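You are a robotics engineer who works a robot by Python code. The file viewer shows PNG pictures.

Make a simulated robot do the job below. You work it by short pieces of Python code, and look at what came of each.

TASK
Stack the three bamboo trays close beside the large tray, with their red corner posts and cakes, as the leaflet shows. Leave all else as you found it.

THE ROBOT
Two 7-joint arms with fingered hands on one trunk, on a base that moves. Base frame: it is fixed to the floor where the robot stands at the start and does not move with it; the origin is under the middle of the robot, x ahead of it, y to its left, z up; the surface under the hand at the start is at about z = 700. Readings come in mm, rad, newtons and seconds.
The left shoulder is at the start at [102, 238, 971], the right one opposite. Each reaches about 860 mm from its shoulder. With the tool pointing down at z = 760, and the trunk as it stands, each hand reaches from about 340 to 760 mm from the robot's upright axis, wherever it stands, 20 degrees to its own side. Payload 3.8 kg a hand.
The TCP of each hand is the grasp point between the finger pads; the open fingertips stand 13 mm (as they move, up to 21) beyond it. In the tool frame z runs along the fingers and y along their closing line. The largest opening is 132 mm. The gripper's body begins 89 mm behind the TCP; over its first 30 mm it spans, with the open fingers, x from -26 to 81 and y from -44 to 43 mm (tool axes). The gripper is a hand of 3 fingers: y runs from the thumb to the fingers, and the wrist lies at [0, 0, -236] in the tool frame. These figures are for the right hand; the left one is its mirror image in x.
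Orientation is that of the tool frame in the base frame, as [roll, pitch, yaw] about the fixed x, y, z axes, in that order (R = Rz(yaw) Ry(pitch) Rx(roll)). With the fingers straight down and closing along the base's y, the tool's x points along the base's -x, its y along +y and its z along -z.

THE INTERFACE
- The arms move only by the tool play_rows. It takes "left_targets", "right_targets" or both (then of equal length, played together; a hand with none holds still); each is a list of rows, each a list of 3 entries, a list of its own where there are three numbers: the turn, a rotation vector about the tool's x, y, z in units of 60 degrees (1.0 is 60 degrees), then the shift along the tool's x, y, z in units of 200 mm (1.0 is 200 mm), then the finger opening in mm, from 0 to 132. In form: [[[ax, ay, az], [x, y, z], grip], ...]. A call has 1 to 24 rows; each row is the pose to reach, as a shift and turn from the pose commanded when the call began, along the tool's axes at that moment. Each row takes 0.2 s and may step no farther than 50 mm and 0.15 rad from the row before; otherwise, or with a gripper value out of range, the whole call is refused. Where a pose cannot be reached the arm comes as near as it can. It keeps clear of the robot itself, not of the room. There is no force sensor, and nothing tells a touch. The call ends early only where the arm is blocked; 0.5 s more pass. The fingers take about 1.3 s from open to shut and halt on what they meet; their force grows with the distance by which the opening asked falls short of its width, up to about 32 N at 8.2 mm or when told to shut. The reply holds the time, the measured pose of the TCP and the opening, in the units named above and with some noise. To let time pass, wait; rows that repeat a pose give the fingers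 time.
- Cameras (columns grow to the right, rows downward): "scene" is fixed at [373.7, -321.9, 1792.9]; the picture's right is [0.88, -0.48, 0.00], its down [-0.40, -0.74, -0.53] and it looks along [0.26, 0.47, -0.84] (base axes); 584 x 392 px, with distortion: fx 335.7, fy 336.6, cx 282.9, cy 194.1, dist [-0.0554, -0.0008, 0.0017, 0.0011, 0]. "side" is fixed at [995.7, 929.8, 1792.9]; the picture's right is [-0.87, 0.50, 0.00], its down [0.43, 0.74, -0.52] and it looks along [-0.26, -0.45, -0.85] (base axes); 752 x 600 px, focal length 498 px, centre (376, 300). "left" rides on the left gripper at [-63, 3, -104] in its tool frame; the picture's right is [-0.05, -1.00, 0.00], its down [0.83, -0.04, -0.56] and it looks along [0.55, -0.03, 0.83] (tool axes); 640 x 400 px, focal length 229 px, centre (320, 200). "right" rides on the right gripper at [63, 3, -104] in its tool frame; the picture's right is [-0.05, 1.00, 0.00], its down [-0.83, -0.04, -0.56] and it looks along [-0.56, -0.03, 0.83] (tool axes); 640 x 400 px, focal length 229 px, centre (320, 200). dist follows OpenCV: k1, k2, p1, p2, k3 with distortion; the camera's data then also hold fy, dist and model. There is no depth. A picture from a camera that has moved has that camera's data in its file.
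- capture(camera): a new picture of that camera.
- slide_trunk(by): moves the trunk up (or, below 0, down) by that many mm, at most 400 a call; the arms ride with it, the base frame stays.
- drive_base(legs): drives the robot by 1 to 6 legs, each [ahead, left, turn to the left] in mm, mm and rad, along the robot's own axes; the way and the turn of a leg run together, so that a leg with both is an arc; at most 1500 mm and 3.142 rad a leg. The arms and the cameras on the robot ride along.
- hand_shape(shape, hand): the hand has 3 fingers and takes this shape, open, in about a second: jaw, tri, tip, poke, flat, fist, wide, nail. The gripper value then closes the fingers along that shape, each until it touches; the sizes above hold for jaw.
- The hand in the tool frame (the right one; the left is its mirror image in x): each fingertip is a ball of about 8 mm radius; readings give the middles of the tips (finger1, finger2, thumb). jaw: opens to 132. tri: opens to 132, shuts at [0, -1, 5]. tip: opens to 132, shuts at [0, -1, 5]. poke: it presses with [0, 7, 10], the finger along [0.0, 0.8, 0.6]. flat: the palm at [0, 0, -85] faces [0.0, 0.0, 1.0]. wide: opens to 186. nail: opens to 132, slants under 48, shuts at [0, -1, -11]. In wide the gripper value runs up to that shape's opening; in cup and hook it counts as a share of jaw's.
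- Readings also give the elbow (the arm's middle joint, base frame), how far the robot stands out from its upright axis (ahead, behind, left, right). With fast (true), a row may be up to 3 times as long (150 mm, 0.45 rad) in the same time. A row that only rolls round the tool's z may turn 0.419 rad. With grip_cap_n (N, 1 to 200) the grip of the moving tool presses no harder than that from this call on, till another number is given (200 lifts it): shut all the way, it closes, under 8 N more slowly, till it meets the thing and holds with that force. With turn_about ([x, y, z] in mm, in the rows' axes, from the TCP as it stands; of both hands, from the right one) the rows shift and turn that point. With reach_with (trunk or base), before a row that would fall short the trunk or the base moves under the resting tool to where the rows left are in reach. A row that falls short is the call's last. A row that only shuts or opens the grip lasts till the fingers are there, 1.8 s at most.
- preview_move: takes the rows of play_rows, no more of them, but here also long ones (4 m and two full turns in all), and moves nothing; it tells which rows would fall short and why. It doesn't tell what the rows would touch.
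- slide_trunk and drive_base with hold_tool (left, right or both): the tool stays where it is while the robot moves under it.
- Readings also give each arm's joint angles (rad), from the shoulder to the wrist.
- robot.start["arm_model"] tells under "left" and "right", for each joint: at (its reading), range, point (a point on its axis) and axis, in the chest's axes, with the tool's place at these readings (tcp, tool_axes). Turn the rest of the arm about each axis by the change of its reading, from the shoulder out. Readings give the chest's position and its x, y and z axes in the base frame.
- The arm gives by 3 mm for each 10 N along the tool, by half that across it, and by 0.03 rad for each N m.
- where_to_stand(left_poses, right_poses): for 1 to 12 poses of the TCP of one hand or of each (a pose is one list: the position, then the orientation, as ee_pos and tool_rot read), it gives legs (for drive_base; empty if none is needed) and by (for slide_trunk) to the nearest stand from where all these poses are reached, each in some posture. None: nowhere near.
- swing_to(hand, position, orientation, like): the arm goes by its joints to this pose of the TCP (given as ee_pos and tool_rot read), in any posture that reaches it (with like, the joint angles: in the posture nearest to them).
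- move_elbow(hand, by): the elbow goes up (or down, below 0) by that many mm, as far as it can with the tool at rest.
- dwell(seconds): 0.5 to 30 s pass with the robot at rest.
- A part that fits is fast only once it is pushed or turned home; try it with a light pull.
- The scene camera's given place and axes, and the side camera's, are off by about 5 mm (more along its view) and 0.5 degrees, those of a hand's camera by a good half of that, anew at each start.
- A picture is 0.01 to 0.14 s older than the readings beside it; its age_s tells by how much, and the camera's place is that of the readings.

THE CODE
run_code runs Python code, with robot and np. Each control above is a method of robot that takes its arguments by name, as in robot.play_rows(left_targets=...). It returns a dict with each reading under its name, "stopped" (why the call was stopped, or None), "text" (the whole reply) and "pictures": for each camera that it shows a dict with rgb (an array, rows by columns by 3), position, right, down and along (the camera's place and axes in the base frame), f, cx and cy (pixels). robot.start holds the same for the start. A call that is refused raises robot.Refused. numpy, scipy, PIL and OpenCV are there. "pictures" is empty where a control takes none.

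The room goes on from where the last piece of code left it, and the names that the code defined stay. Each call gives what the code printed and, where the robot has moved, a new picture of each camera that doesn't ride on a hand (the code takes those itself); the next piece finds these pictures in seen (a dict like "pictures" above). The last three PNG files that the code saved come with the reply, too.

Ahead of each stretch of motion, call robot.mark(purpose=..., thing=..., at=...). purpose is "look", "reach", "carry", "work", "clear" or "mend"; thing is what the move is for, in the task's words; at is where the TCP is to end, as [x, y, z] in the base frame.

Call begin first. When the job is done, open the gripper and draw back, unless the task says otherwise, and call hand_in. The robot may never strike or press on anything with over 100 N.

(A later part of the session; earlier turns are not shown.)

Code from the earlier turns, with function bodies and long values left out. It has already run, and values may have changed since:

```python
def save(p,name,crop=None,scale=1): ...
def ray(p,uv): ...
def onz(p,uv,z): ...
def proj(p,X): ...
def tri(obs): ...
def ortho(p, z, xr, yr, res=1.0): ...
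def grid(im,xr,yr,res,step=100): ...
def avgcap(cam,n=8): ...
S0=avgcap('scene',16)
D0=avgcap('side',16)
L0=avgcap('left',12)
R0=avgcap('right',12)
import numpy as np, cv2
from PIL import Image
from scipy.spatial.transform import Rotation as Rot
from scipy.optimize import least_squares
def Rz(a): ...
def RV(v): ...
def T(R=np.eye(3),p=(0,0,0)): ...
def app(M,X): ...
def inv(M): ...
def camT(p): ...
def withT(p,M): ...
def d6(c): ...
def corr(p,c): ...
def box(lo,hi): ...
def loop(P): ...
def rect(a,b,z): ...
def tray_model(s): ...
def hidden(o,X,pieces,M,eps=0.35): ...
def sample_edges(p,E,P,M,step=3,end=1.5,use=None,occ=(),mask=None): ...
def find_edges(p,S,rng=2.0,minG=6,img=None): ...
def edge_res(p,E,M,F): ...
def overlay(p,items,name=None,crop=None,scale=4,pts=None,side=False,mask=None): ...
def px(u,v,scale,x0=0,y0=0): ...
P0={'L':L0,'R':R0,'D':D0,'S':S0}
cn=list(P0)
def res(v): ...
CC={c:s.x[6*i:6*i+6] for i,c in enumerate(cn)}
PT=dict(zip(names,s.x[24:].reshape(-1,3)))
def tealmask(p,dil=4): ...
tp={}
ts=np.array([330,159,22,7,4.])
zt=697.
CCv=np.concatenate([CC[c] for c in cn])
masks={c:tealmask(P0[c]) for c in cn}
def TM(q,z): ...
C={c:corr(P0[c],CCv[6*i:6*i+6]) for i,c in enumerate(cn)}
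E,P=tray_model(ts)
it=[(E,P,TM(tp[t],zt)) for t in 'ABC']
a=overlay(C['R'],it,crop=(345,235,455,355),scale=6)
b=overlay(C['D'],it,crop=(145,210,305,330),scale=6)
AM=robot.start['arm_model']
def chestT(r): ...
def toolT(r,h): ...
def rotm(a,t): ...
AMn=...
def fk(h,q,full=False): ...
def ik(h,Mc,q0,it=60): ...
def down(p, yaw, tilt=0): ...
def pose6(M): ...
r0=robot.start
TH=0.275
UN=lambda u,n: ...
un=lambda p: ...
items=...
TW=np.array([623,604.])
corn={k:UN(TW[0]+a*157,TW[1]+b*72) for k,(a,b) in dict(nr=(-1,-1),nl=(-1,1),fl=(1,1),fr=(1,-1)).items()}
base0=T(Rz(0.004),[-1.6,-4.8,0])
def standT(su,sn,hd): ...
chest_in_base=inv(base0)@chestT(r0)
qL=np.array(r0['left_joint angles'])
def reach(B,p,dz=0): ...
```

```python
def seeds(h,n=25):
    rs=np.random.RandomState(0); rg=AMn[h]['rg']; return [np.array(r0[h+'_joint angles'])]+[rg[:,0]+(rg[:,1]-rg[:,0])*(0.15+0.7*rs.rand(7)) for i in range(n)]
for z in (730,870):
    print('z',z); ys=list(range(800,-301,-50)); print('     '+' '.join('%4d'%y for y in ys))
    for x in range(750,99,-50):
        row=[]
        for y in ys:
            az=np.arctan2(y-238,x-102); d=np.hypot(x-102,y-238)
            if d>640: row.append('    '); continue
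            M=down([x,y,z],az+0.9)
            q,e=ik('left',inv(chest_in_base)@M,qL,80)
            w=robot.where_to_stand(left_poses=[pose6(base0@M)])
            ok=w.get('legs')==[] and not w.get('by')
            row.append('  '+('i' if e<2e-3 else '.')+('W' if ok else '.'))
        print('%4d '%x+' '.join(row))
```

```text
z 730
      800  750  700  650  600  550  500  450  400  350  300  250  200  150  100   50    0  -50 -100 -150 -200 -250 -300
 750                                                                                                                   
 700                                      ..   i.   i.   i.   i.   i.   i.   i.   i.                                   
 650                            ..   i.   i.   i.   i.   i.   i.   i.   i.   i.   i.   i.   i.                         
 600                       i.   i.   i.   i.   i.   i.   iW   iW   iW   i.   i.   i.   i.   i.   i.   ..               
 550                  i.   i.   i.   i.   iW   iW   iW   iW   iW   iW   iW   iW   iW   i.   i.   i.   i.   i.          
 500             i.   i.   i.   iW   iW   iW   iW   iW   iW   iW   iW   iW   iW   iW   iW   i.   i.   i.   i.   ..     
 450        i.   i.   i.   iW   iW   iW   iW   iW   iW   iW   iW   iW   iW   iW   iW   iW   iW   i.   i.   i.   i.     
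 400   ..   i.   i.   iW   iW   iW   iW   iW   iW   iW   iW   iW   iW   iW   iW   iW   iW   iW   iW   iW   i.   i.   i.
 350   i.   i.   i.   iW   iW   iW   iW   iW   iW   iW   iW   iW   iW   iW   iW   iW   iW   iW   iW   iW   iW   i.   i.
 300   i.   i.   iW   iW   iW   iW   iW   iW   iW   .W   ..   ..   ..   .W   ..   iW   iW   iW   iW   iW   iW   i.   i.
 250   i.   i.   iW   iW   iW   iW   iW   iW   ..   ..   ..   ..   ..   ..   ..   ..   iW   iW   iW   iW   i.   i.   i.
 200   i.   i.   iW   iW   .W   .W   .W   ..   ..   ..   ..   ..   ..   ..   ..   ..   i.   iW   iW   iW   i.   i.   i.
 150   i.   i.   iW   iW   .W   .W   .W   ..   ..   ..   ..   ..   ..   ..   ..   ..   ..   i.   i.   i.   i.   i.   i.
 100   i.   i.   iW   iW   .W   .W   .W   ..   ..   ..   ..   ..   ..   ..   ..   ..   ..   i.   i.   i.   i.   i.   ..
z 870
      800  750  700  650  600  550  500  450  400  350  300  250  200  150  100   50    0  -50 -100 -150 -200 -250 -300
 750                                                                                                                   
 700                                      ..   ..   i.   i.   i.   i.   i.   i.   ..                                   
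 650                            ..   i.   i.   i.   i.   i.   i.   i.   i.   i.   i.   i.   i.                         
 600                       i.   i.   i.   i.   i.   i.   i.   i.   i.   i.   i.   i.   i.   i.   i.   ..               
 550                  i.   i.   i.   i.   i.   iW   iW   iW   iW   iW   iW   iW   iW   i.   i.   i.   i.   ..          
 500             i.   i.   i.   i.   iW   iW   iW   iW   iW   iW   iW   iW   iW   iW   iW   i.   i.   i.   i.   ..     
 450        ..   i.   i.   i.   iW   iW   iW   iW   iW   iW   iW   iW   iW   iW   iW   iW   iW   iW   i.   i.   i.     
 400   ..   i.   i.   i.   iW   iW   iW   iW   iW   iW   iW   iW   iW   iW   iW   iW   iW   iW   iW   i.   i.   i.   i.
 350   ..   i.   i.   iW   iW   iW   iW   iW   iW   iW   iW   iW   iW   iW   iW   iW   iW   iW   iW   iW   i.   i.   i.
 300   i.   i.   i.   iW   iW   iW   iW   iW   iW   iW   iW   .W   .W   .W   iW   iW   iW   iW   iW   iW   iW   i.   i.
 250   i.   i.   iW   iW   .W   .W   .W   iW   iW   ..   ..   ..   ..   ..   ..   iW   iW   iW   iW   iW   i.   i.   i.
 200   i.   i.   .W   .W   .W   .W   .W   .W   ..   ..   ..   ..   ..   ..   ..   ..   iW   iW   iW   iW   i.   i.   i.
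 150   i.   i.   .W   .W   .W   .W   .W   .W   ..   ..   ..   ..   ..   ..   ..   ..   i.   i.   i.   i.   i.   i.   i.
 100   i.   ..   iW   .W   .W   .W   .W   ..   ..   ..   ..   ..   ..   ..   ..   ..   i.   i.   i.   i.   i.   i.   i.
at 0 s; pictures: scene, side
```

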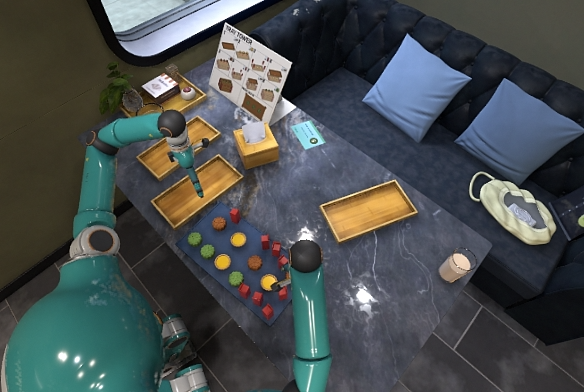

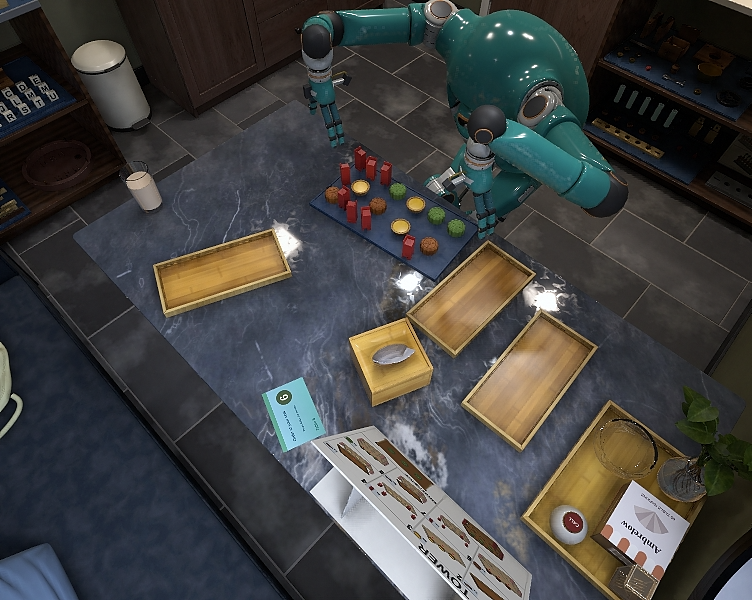

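```python
cs=[robot.capture(camera='left') for i in range(30)]
print(cs[0]['text'],cs[0]['taken'])
Ps=np.array([c['pictures']['left']['position'] for c in cs]); print(Ps.mean(0),Ps.std(0))
Rs=Rot.from_matrix([camT(c['pictures']['left'])[:3,:3] for c in cs]); m=Rs.mean(); print(((Rs*m.inv()).as_rotvec()*1000).std(0))
np.set_printoptions(precision=4)
print(inv(down([422.26,362.11,930.94],0))@T(m.as_matrix(),Ps.mean(0)))
cs=[robot.capture(camera='right') for i in range(30)]
Ps=np.array([c['pictures']['right']['position'] for c in cs]); print(Ps.mean(0),Ps.std(0))
m=Rot.from_matrix([camT(c['pictures']['right'])[:3,:3] for c in cs]).mean()
print(inv(down([550.45,-106.52,888.92],0))@T(m.as_matrix(),Ps.mean(0)))
np.set_printoptions(precision=2)
pv=robot.preview_move(left_targets=[[[0,0,0],[0,0,0.1],132]]); print(pv)
```

```text
taken 
[ 484.2  365.7 1036.8] [0. 0. 0.]
[0. 0. 0.]
[[  -0.0527    0.8306    0.5543  -61.94  ]
 [  -0.9986   -0.0442   -0.0288    3.59  ]
 [   0.0005   -0.5551    0.8318 -105.86  ]
 [   0.        0.        0.        1.    ]]
[ 487.9 -103.3  990.9] [0. 0. 0.]
[[  -0.0532   -0.8297   -0.5556   62.55  ]
 [   0.9986   -0.0443   -0.0296    3.22  ]
 [  -0.       -0.5564    0.8309 -101.98  ]
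 [   0.        0.        0.        1.    ]]
{'stopped': None, 'text': 'every row is in reach\nleft fingertips at the last pose, as now bent (base frame): [[434.0, 436.0, 906.0], [410.0, 436.0, 906.0], [422.0, 287.0, 907.0]]', 'every row is in reach': '', 'left fingertips at the last pose, as now bent (base frame)': [[434.0, 436.0, 906.0], [410.0, 436.0, 906.0], [422.0, 287.0, 907.0]], 'pictures': {}}
at 0 s; pictures: scene, side
```

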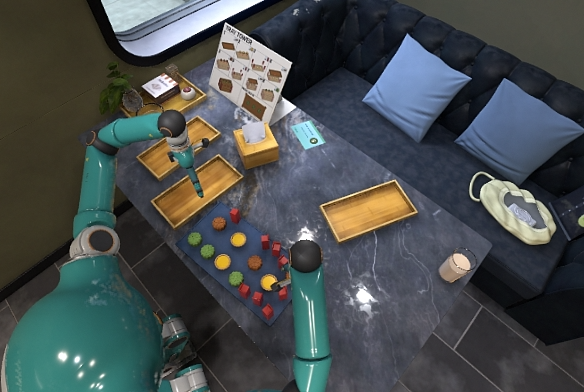

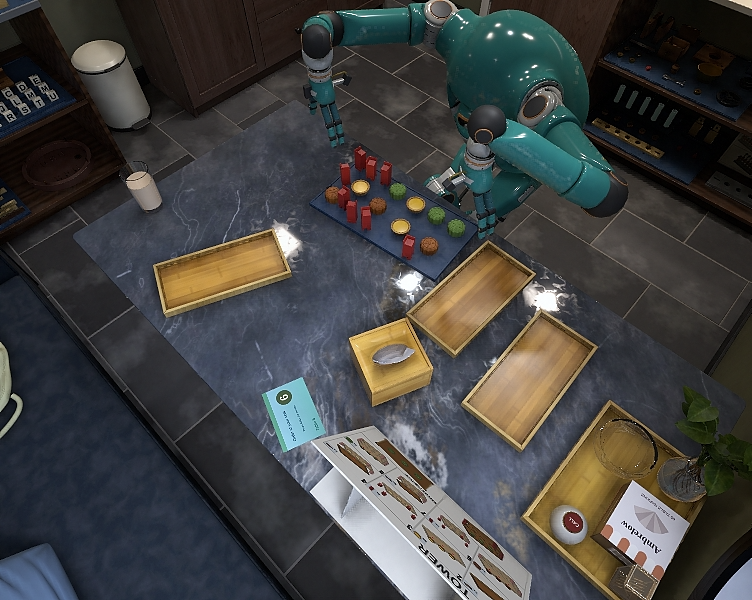

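```python
from scipy.spatial.transform import Slerp
ST={'r':robot.start}; LOG=[]
def keep(r):
    ST['r']=r; LOG.append({k:v for k,v in r.items() if k!='pictures'})
    if r.get('stopped'): print('STOPPED:',r['stopped'])
    return r
def yawof(M): 
    x=-M[:3,0]; return np.arctan2(x[1],x[0])
def show(h='left'):
    r=ST['r']; M=toolT(r,h)
    print(h,'t',r['time'],'pos',M[:3,3],'un',un(M[:3,3]),'yaw %.3f'%yawof(M),'z',np.round(M[:3,2],3),'grip',r[h+'_grip_width'],'q',np.array(r[h+'_joint angles']),'base',r['robot x, y, heading'])
def drive_to(u,n,hd=0.0,**kw):
    x,y,h=ST['r']['robot x, y, heading']; w=TH+hd-h
    if abs(w)<0.012: w=0.0
    d=Rz(-h)[:2,:2]@(UN(u,n)-[x,y])
    if w: d=np.linalg.solve(np.array([[np.sin(w)/w,-(1-np.cos(w))/w],[(1-np.cos(w))/w,np.sin(w)/w]]),d)
    r=keep(robot.drive_base(legs=[[float(d[0]),float(d[1]),float(w)]],**kw)); b=r['robot x, y, heading']; print('base at',un(b),b[2]); return r
robot.mark(purpose='reach',thing='first bamboo tray',at=[446,713,708])
r=drive_to(147,95); print(r['text'])
L1=avgcap('left',6); R1=avgcap('right',6)
np.set_printoptions(precision=3)
print(inv(toolT(r,'left'))@camT(L1)); print(inv(toolT(r,'right'))@camT(R1))
save(L1,'l.png',scale=2); save(R1,'r.png',scale=2)
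```

```text
base at [149.43 102.06] 0.271
time: 2.1
left_ee_pos: [426.0, 598.9, 930.7]
left_tool_rot: [3.141, 0.001, -2.871]
left_grip_width: 132.0
left_shape: jaw
left_fingertips: [[-12.9, 73.8, 5.3], [11.9, 74.0, 4.6], [-0.1, -75.1, 4.3]]
left_joint angles: [1.466, 1.71, -0.279, 1.958, -1.204, 2.011, -0.766]
left_elbow: [185.8, 713.4, 1028.6]
right_ee_pos: [674.5, 182.5, 889.1]
right_tool_rot: [3.141, -0.001, -2.871]
right_grip_width: 132.0
right_shape: jaw
right_fingertips: [[11.3, 73.6, 5.1], [-12.1, 74.4, 5.5], [0.2, -75.4, 3.8]]
right_joint angles: [2.042, 0.871, -0.848, 1.557, -1.56, 2.009, 2.717]
right_elbow: [602.1, -80.0, 996.2]
trunk travel left (down, up): [-275.0, 207.0]
robot x, y, heading: [116.1, 138.8, 0.271]
stands out: [598.0, 294.0, 602.0, 415.0]
chest position: [172.4, 152.6, 978.5]
chest axes: [[0.7994, 0.2217, -0.5585], [-0.2673, 0.9636, -0.0002], [0.5381, 0.1495, 0.8295]]
[[  -0.053    0.83     0.555  -60.976]
 [  -0.999   -0.044   -0.03     2.893]
 [  -0.      -0.556    0.831 -103.937]
 [   0.       0.       0.       1.   ]]
[[  -0.052   -0.829   -0.556   63.081]
 [   0.999   -0.043   -0.029    3.106]
 [   0.      -0.557    0.83  -103.635]
 [   0.       0.       0.       1.   ]]
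at 2 s; pictures: scene, side, l.png, r.png
```

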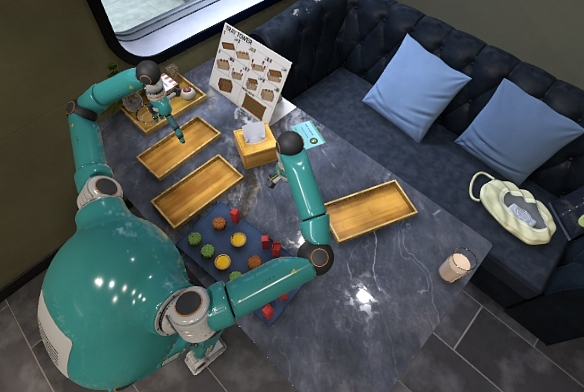

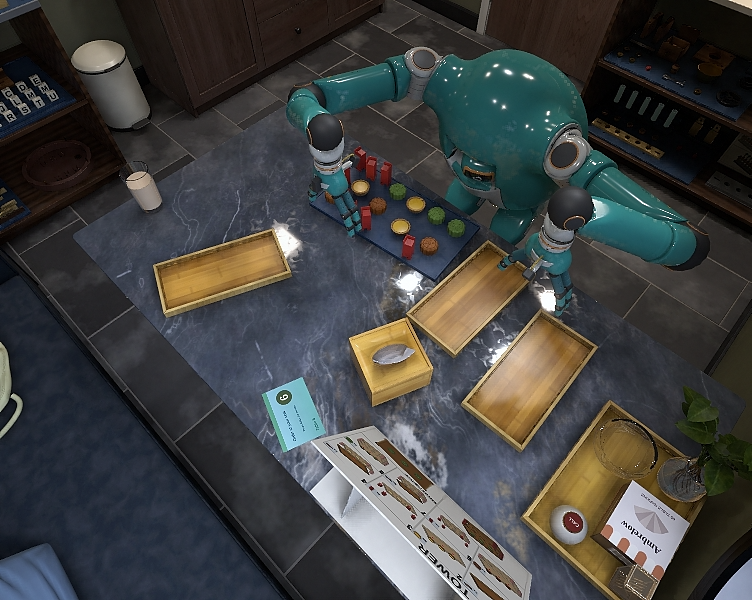

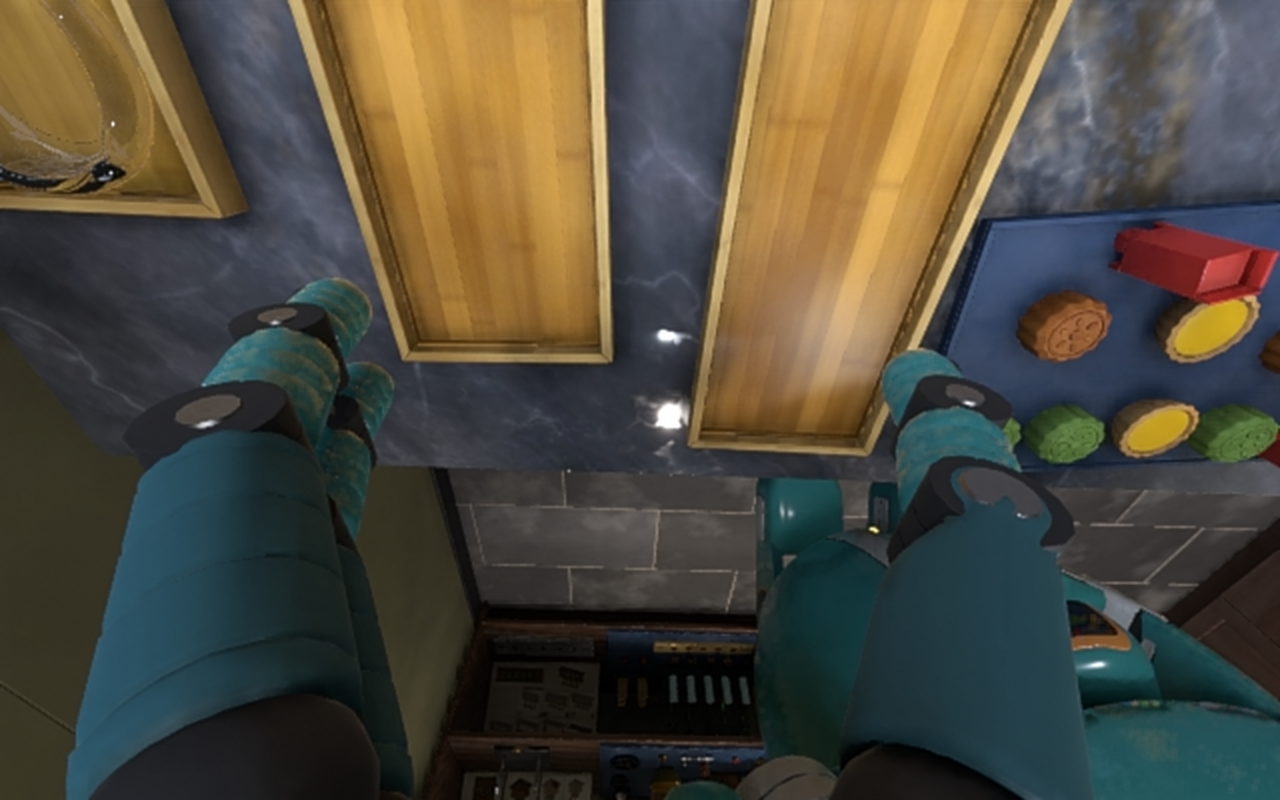

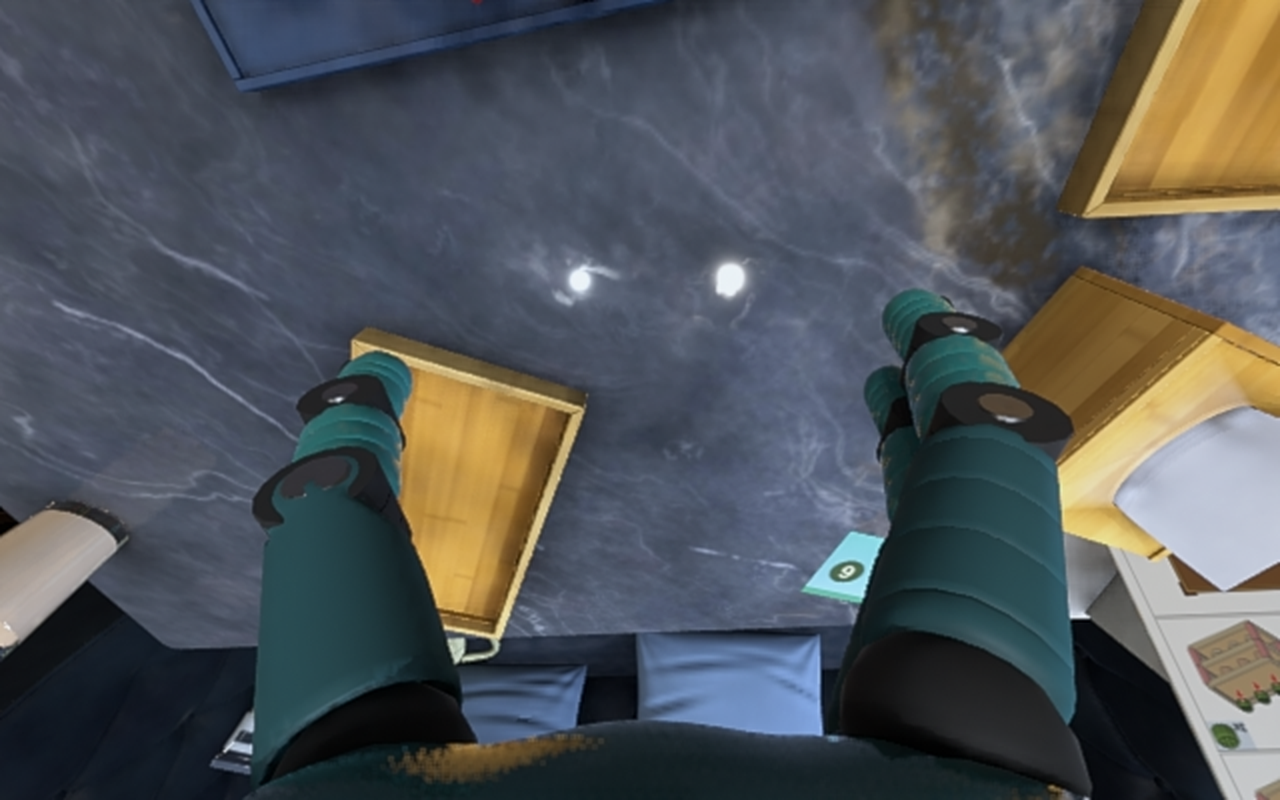

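```python
GR={'left':132.,'right':132.}
def dense(Ms,gs,blend=40.):
    # polyline of poses -> dense path with rounded corners; returns positions, rotations, grips
    n=len(Ms); P=np.array([M[:3,3] for M in Ms]); Rs=Rot.from_matrix([M[:3,:3] for M in Ms])
    seg=np.array([max(np.linalg.norm(P[i+1]-P[i]),(Rs[i].inv()*Rs[i+1]).magnitude()*320,1e-3) for i in range(n-1)])
    s=np.r_[0,np.cumsum(seg)]; ss=np.linspace(0,s[-1],1500)
    Pd=np.stack([np.interp(ss,s,P[:,k]) for k in range(3)],1); gd=np.interp(ss,s,gs)
    Q=Slerp(s,Rs)(ss).as_quat()
    for i in range(1,len(Q)):
        if Q[i]@Q[i-1]<0: Q[i]*=-1
    V=np.c_[Pd,Q]; V0=V.copy()
    for i in range(1,n-1):
        b=min(blend,seg[i-1]*0.5,seg[i]*0.5); m=(ss>s[i]-b)&(ss<s[i]+b)
        f=lambda x:np.array([np.interp(x,ss,V0[:,k]) for k in range(7)])
        t=((ss[m]-(s[i]-b))/(2*b))[:,None]
        V[m]=(1-t)**2*f(s[i]-b)+2*t*(1-t)*f(s[i])+t**2*f(s[i]+b)
    return V[:,:3],Rot.from_quat(V[:,3:]),gd
def plan(h,Ms,gs=None,v=42.,w=0.13,N=None,blend=40.,M0=None):
    M0=toolT(ST['r'],h) if M0 is None else M0
    if not isinstance(Ms,list): Ms=[Ms]
    if gs is None: gs=GR[h]
    if np.isscalar(gs): gs=list(np.linspace(GR[h],gs,len(Ms)+1)[1:])
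    P,R,g=dense([M0]+Ms,[GR[h]]+list(gs),blend)
    c=np.r_[0,np.cumsum(np.maximum(np.linalg.norm(np.diff(P,axis=0),axis=1)/v,(R[:-1].inv()*R[1:]).magnitude()/w)+1e-9)]
    if N is None:
        N=1
        while True:
            wt=np.ones(N); 
            if N>=3: wt[0]=0.55; wt[-1]=0.4
            if N>=6: wt[-2]=0.8
            if wt.sum()>=c[-1]: break
            N+=1
        N=max(N,int(np.ceil(abs(g[-1]-g[0])/22)))
    wt=np.ones(N)
    if N>=3: wt[0]=0.55; wt[-1]=0.4
    if N>=6: wt[-2]=0.8
    cs=np.cumsum(wt)/wt.sum()*c[-1]; idx=np.interp(cs,c,np.arange(len(c)))
    rows=[];poses=[]
    sl=Slerp(np.arange(len(c)),R)
    for x in idx:
        x=min(x,len(c)-1); M=T(sl(x).as_matrix(),[np.interp(x,np.arange(len(c)),P[:,k]) for k in range(3)]); D=inv(M0)@M
        rows.append([[float(a) for a in Rot.from_matrix(D[:3,:3]).as_rotvec()/(np.pi/3)],[float(a) for a in D[:3,3]/200],float(np.round(np.interp(x,np.arange(len(c)),g),2))]); poses.append(M)
    return rows,poses
def needfast(rows):
    pr=Rot.identity(); pp=np.zeros(3)
    for a,b,g in rows:
        R=Rot.from_rotvec(np.array(a)*np.pi/3); p=np.array(b)*200
        if (pr.inv()*R).magnitude()>0.148 or np.linalg.norm(p-pp)>49.5: return True
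        pr,pp=R,p
    return False
def go(Ms,gs=None,h='left',check=True,dry=False,cap=None,**kw):
    rows,poses=plan(h,Ms,gs,**kw)
    if len(rows)>24: kw['N']=24; rows,poses=plan(h,Ms,gs,**kw)
    fast=needfast(rows)
    if check or dry:
        pv=robot.preview_move(**{h+'_targets':rows})
        if dry: print(len(rows),'rows fast',fast,pv['text']); return pv
        if 'every row is in reach' not in pv['text']: raise RuntimeError(pv['text'])
    a={h+'_targets':rows}
    if fast: a['fast']=True
    if cap: a['grip_cap_n']=cap
    r=keep(robot.play_rows(**a)); GR[h]=rows[-1][2]; show(h); return r
def W(u,n,z,yaw,tilt=0): return down(np.r_[UN(u,n),z],TH+yaw,tilt)
yA=0.30-TH
rl,pl=plan('left',[W(595,510,935,1.6),W(612,550,905,np.pi+yA)],186,N=24)
rr,pr=plan('right',[W(530,-300,900,-0.9)],132,N=24)
for q in rl: q[2]=132.
print(needfast(rl),needfast(rr)); print(robot.preview_move(left_targets=rl,right_targets=rr)['text'])
print(rl[-3:])
```

```text
False False
left hand would fall short: row 24 (row 24: joint 6, 7 at its end (1 is at the shoulder); short by 2.0 mm and 1.204 rad; another posture of the arm reaches the last pose; with reach_with the robot looks for a place from which the rows are in reach)
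right hand would fall short: row 17, 18, 19, 20, 21, 22, 23, 24 (row 17: joint 1, 7 at its end (1 is at the shoulder); short by 7.0 mm and 0.017 rad; another posture of the arm reaches the last pose; with reach_with the robot looks for a place from which the rows are in reach)
left fingertips at the last pose, as now bent (base frame): [[450.0, 621.0, 900.0], [472.0, 628.0, 900.0], [417.0, 767.0, 901.0]]
right fingertips at the last pose, as now bent (base frame): [[625.0, -79.0, 895.0], [645.0, -93.0, 895.0], [548.0, -207.0, 896.0]]
[[[-0.0013755002130376155, 0.0009489820821389999, -2.8683581951299235], [-0.18582399055367374, 0.42581594672377265, 0.11292310216427211], 132.0], [[-0.001475806989679524, 0.0009011201705770919, -2.9748401644439886], [-0.19180068187188057, 0.4400718370515909, 0.12361430774214739], 132.0], [[0.0014989088938757358, -0.0008588082807705652, 2.9719178383686367], [-0.1947890275309834, 0.4471997822154998, 0.12895991053108502], 132.0]]
at 2 s; pictures: scene, side
```

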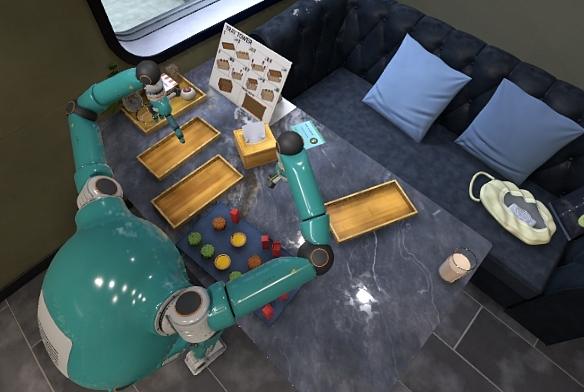

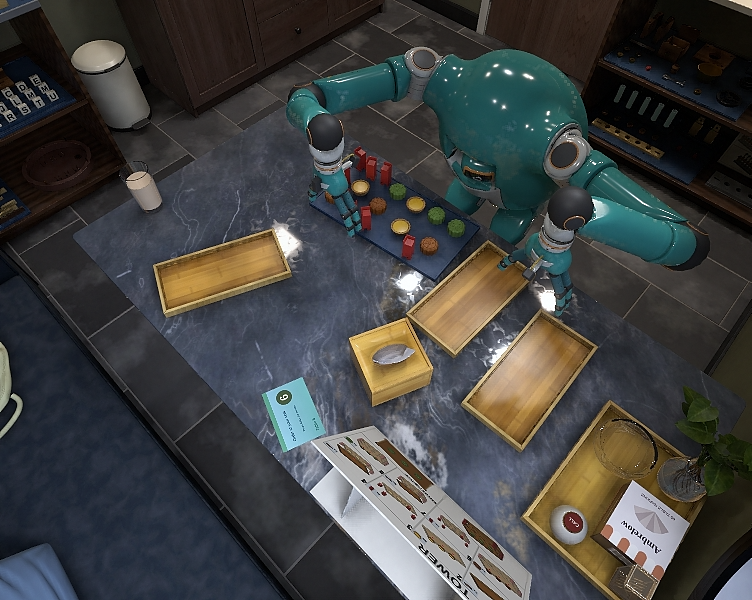

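```python
_plan=plan
def plan(*a,**k):
    rows,poses=_plan(*a,**k); prev=np.zeros(3)
    for q in rows:
        v=np.array(q[0]); n=np.linalg.norm(v)
        if n>1:
            alt=v/n*(n-6)
            if np.linalg.norm(alt-prev)<np.linalg.norm(v-prev): v=alt
        q[0]=[float(x) for x in v]; prev=v
    return rows,poses
rl,pl=plan('left',[W(595,510,935,1.6),W(612,550,905,np.pi+yA)],132,N=24)
for tgt in [W(560,-300,880,-1.5),W(560,-260,870,-1.5),W(600,-260,870,-1.3)]:
    rr,pr=plan('right',[tgt],132,N=24)
    pv=robot.preview_move(left_targets=rl,right_targets=rr)['text']; print(pv)
    if 'every row' in pv and 'short' not in pv: break
else: raise SystemExit
r=keep(robot.hand_shape(shape='wide',hand='left')); print(r['left_fingertips'],r['left_grip_width']); GR['left']=186.
for q in rl: q[2]=186.
r=keep(robot.play_rows(left_targets=rl,right_targets=rr)); show(); show('right')
def snap(cam='left',n=4):
    p=avgcap(cam,n); p['r']={k:v for k,v in ST['r'].items() if k!='pictures'}; return p
L2=snap(); R2=snap('right'); print(inv(toolT(r,'left'))@camT(L2))
save(L2,'l.png',scale=2); save(R2,'r.png',scale=2)
```

```text
right hand would fall short: row 10, 11, 12, 13, 14, 15, 16, 17, 18, 19, 20, 21, 22, 23, 24 (row 10: joint 1, 7 at its end (1 is at the shoulder); short by 6.0 mm and 0.035 rad; another posture of the arm reaches the last pose; with reach_with the robot looks for a place from which the rows are in reach)
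left fingertips at the last pose, as now bent (base frame): [[450.0, 621.0, 900.0], [472.0, 628.0, 900.0], [417.0, 767.0, 901.0]]
right fingertips at the last pose, as now bent (base frame): [[686.0, -102.0, 875.0], [694.0, -124.0, 875.0], [550.0, -163.0, 876.0]]
right hand would fall short: row 10, 11, 12, 13, 14, 15, 16, 17, 18, 19, 20, 21, 22, 23, 24 (row 10: joint 1, 7 at its end (1 is at the shoulder); short by 10.0 mm and 0.052 rad; another posture of the arm reaches the last pose; with reach_with the robot looks for a place from which the rows are in reach)
left fingertips at the last pose, as now bent (base frame): [[450.0, 621.0, 900.0], [472.0, 628.0, 900.0], [417.0, 767.0, 901.0]]
right fingertips at the last pose, as now bent (base frame): [[675.0, -63.0, 865.0], [683.0, -86.0, 865.0], [539.0, -125.0, 866.0]]
right hand would fall short: row 12, 13, 14, 15, 16, 17, 18, 19, 20, 21, 22, 23, 24 (row 12: joint 1, 7 at its end (1 is at the shoulder); short by 6.0 mm and 0.035 rad; another posture of the arm reaches the last pose; with reach_with the robot looks for a place from which the rows are in reach)
left fingertips at the last pose, as now bent (base frame): [[450.0, 621.0, 900.0], [472.0, 628.0, 900.0], [417.0, 767.0, 901.0]]
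right fingertips at the last pose, as now bent (base frame): [[705.0, -40.0, 865.0], [718.0, -60.0, 865.0], [584.0, -127.0, 866.0]]
Traceback (most recent call last):
  File "code14", line 17, in <module>
    else: raise SystemExit
          ^^^^^^^^^^^^^^^^
SystemExit
at 2 s; pictures: scene, side
```

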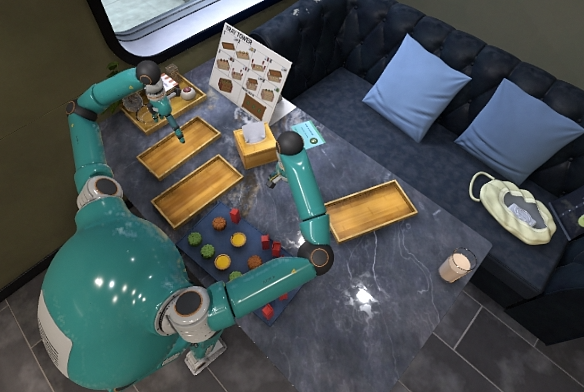

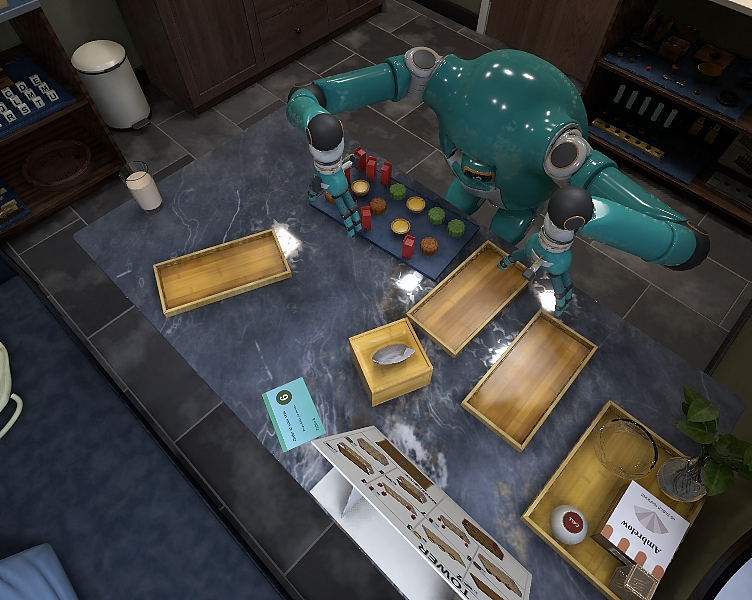

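```python
for tgt in [W(530,-320,885,0),W(560,-300,880,0)]:
    rr,pr=plan('right',[tgt],132,N=24)
    pv=robot.preview_move(left_targets=rl,right_targets=rr)['text']; print(pv)
    if 'every row' in pv and 'short' not in pv: break
else: raise RuntimeError
r=keep(robot.hand_shape(shape='wide',hand='left')); print(r['left_fingertips'],r['left_grip_width']); GR['left']=186.
for q in rl: q[2]=186.
r=keep(robot.play_rows(left_targets=rl,right_targets=rr)); show(); show('right')
def snap(cam='left',n=4):
    p=avgcap(cam,n); p['r']={k:v for k,v in ST['r'].items() if k!='pictures'}; return p
L2=snap(); R2=snap('right'); print(inv(toolT(r,'left'))@camT(L2))
save(L2,'l.png',scale=2); save(R2,'r.png',scale=2)
```

```text
every row is in reach
left fingertips at the last pose, as now bent (base frame): [[450.0, 621.0, 900.0], [472.0, 628.0, 900.0], [417.0, 767.0, 901.0]]
right fingertips at the last pose, as now bent (base frame): [[565.0, -97.0, 880.0], [588.0, -91.0, 880.0], [617.0, -237.0, 881.0]]
[[-11.8, 102.2, -12.0], [12.2, 102.6, -11.9], [-0.5, -100.6, -15.4]] 186.0
left t 8.2 pos [440.4 695.4 905.4] un [612.686 549.681] yaw -2.839 z [-0.  0. -1.] grip 185.8 q [ 1.518  1.854 -0.588  1.714 -1.279  1.834  2.007] base [116.3, 139.1, 0.271]
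right t 8.2 pos [ 597.2 -165.3  885.2] un [ 529.874 -321.257] yaw 0.271 z [-0.001  0.    -1.   ] grip 132.0 q [ 1.995  2.108 -1.141  2.098 -1.171  1.677  2.091] base [116.3, 139.1, 0.271]
[[  -0.05     0.83     0.555  -64.285]
 [  -0.999   -0.043   -0.027    2.491]
 [   0.002   -0.555    0.832 -106.101]
 [   0.       0.       0.       1.   ]]
at 8 s; pictures: scene, side, l.png, r.png
```

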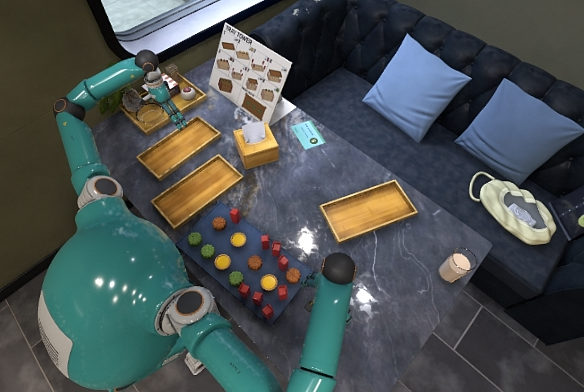

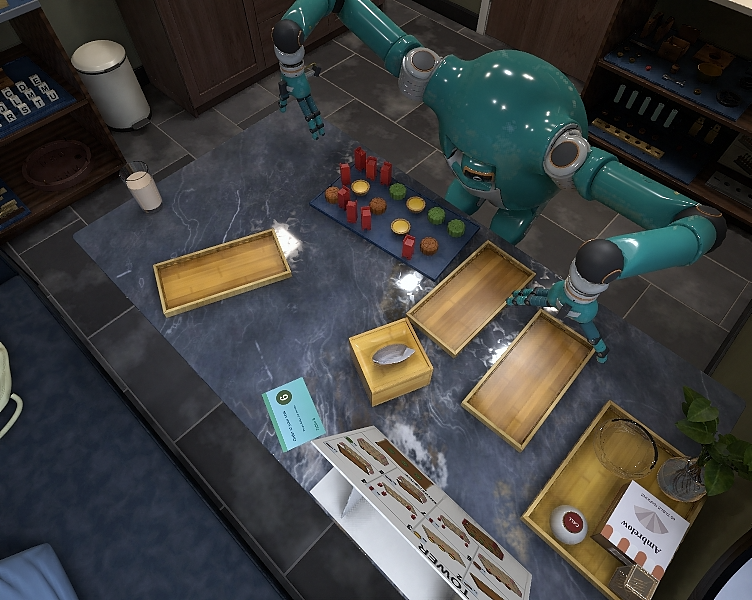

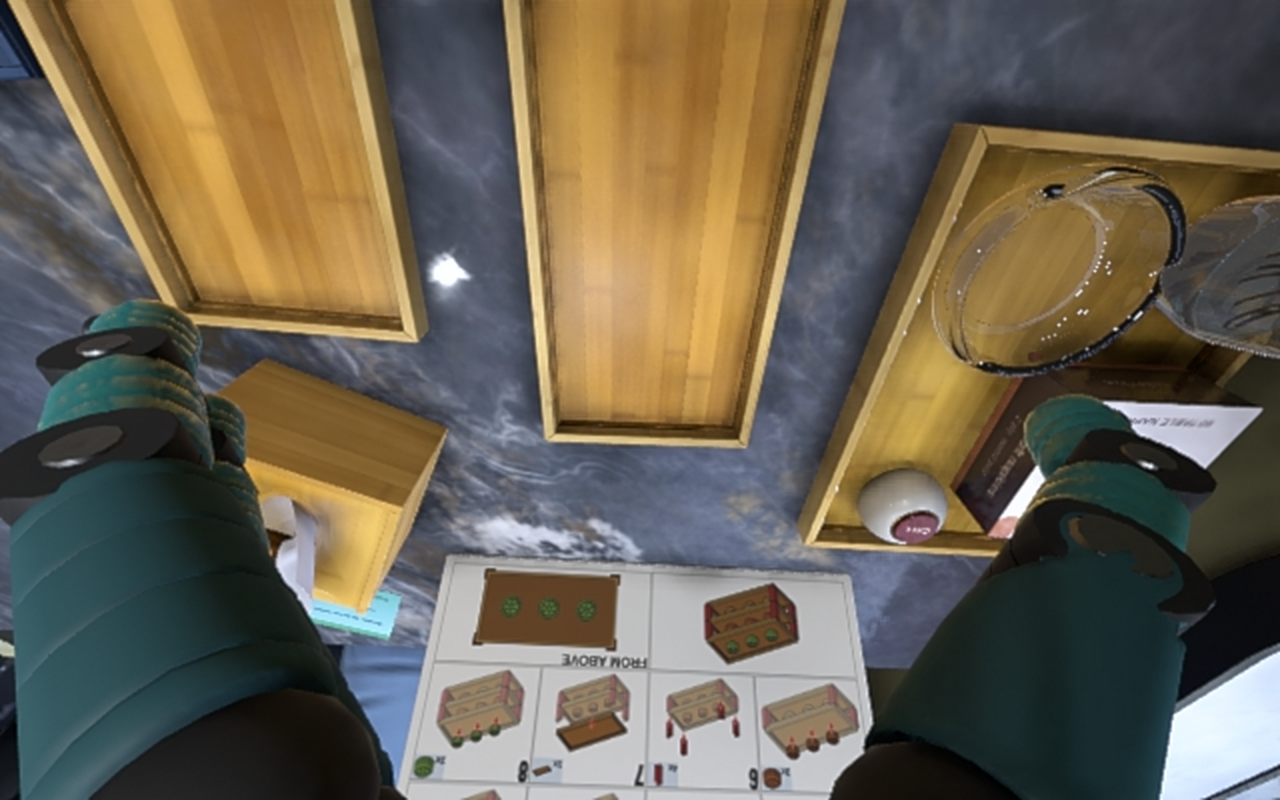

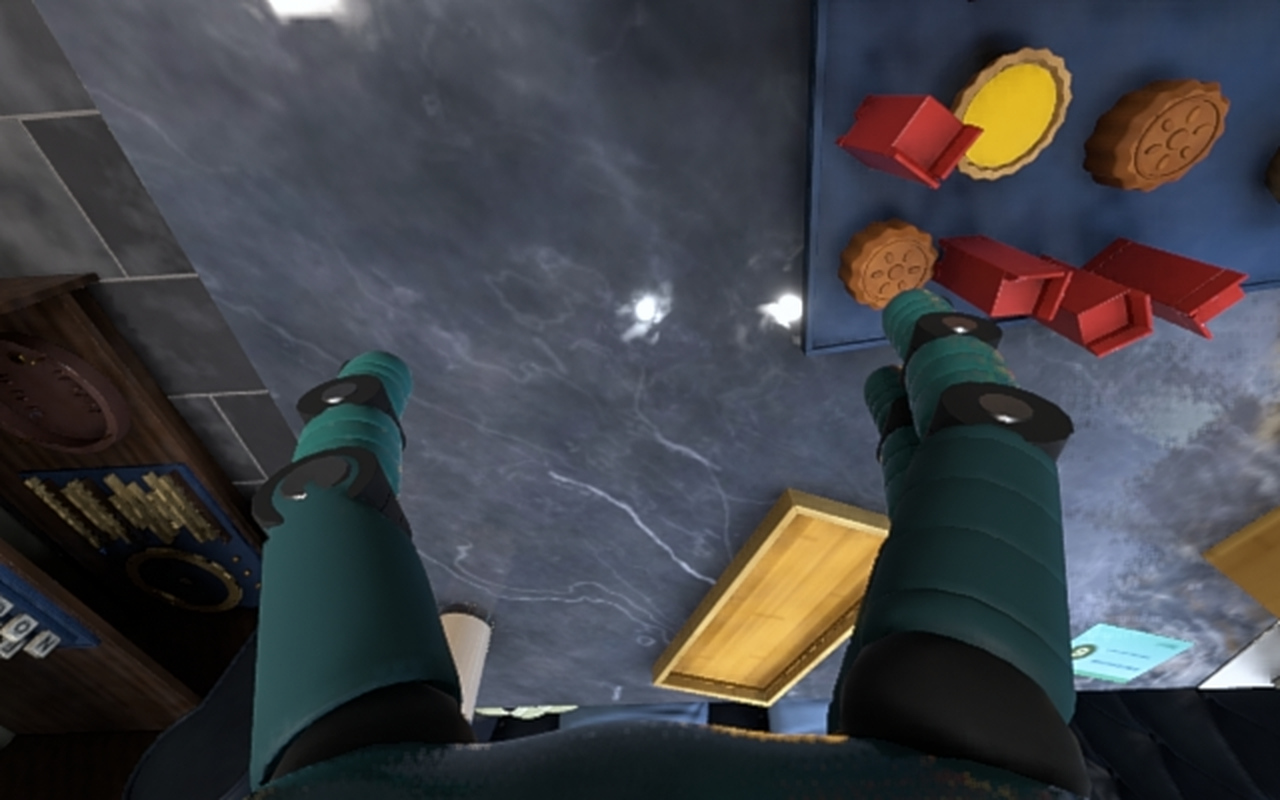

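```python
im=Image.fromarray(L2['rgb']).crop((195,270,445,400)).rotate(180).resize((1500,780),Image.LANCZOS); im.save('leaf.png')
L0['r']=r0; R0['r']=r0; L1['r']=LOG[0]; R1['r']=LOG[0]
Rn=np.array([[-0.0525,0.8300,0.5552],[-0.9986,-0.0440,-0.0292],[0.0,-0.5560,0.8312]]); U,_,V=np.linalg.svd(Rn)
HE0={'left':T(U@V,[-63,3.2,-104])}
Rn=Rn*np.array([[1,-1,-1],[-1,1,1],[1,1,1]]); U,_,V=np.linalg.svd(Rn); HE0['right']=T(U@V,[63,3.2,-104])
def toolest(p,h):
    A=toolT(p['r'],h); B=camT(p)@inv(HE0[h])
    R=Rot.from_matrix([A[:3,:3],B[:3,:3]]).mean().as_matrix()
    return T(R,0.85*A[:3,3]+0.15*B[:3,3])
def mat_model(s):
    L,Wd,h,t,f=s; return tray_model(s)
views=[('left',L0),('left',L1),('left',L2),('right',R0),('right',R1),('right',R2),('D',D0),('S',S0)]
def fingermask(p):
    m=tealmask(p,3); im=p['rgb'].astype(float)
    dark=(im.max(2)<60)&(np.ptp(im,axis=2)<14)
    m2=cv2.dilate(m.astype(np.uint8),np.ones((25,25),np.uint8))>0
    return m|(cv2.dilate((dark&m2).astype(np.uint8),np.ones((5,5),np.uint8))>0)
vm=[fingermask(p) if h in HE0 else masks[h] for h,p in views]
TE=[toolest(p,h) if h in HE0 else None for h,p in views]
# parameters
d=PT['mat_fl']-PT['mat_nl']; myaw=np.arctan2(d[1],d[0]); mc=(PT['mat_fr']+PT['mat_nl'])/2
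par=dict(left=CC['L'].copy(),right=CC['R'].copy(),D=CC['D'].copy(),S=CC['S'].copy(),ts=np.array([329,158,22,7,4.]),zt=np.array([697.]),A=tp['A'].copy(),B=tp['B'].copy(),C=tp['C'].copy(),
  M=np.r_[mc[:2],myaw],ms=np.array([228,440,9,3,6.]))
for i in range(6): par['v%d'%i]=np.zeros(6)
keys=list(par)
pack=lambda P:np.concatenate([P[k] for k in keys])
def unpack(v):
    o={};i=0
    for k in keys: o[k]=v[i:i+len(par[k])]; i+=len(par[k])
    return o
def vcam(P,i):
    h,p=views[i]
    if h in HE0: return withT(p,TE[i]@d6(P['v%d'%i])@HE0[h]@d6(P[h]))
    return corr(p,P[h])
def objs(P):
    E,Pp=tray_model(P['ts']); Em,Pm=tray_model(P['ms'])
    return [(E,Pp,TM(P[t],P['zt'][0])) for t in 'ABC']+[(Em,Pm,TM(P['M'],P['zt'][0]))]
sg2={'left':[3,3,5,5,5,5],'right':[3,3,5,5,5,5],'D':[5,5,10,9,9,9],'S':[5,5,10,9,9,9]}
def jointfit(par,rng,use,pw=1.0):
    O=objs(par); Fs=[]
    for i,(h,p) in enumerate(views):
        c=vcam(par,i)
        for j,(E,Pp,M) in enumerate(O):
            F=find_edges(c,sample_edges(c,E,Pp,M,step=5,use=use if j<3 else range(4),mask=vm[i]),rng,8 if j<3 else 4)
            if len(F): Fs.append((i,j,F))
    vi={'L':0,'R':3,'D':6,'S':7}
    def res(v):
        P=unpack(v); O=objs(P); cs=[vcam(P,i) for i in range(len(views))]
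        r=[edge_res(cs[i],O[j][0],O[j][2],F)/0.5 for i,j,F in Fs]
        for k in sg2: r.append(P[k]/sg2[k])
        for i in range(6): r.append(P['v%d'%i]/[.5,.5,.5,1,1,1])
        r.append((P['ts']-par['ts'])/5); r.append((P['ms']-par['ms'])/[5,5,3,1,1])
        return np.concatenate(r)
    s=least_squares(res,pack(par),loss='soft_l1',x_scale='jac',max_nfev=25)
    print(rng,len(s.fun),'med',np.median(np.abs(s.fun))*0.5)
    return unpack(s.x),Fs
par['left'][:]=0; par['right'][:]=0
for rng,use in [(5,range(8)),(4,range(8)),(2.5,range(8)),(1.5,range(12)),(1.2,range(16))]:
    par,Fs=jointfit(par,rng,use)
for k in keys: print(k,par[k])
overlay(vcam(par,2),objs(par),'a.png',crop=(0,0,440,240),scale=3.4); overlay(vcam(par,1),objs(par),'b.png',crop=(120,0,640,240),scale=3)
```

```text
5 2645 med 0.6130406154716521
4 2642 med 0.3385851444406965
2.5 2624 med 0.18622226267292125
1.5 2948 med 0.1497897350643741
1.2 3450 med 0.16756147804961113
left [-3.195 -0.881  4.292 -1.69   4.337  0.663]
right [ 0.454 -0.758 -3.431  2.877  1.861  1.402]
D [ 2.053 -0.317 -1.125  1.945  4.212  2.125]
S [  1.453  -1.871 -11.904   3.736   4.914   6.373]
ts [331.354 161.844  20.738   7.596   4.005]
zt [696.989]
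A [444.066 715.666   0.313]
B [431.888 465.123   0.26 ]
C [959.544  67.881  -0.137]
M [464.405 127.908   0.385]
ms [228.023 440.198   8.252   3.      6.   ]
v0 [-0.691 -0.066  0.054  0.147  6.509 -0.101]
v1 [ 0.892  0.142  2.138 -7.011  0.08   5.24 ]
v2 [-0.025  0.005 -8.617 19.251 -8.793 -3.162]
v3 [ 0.135  0.85  -0.139 -0.255 -0.299  0.903]
v4 [-0.543 -0.332 -0.259  1.339  0.85   0.007]
v5 [ 0.318 -0.146  0.494 -0.836 -0.288 -0.898]
at 8 s; pictures: leaf.png, a.png, b.png
```

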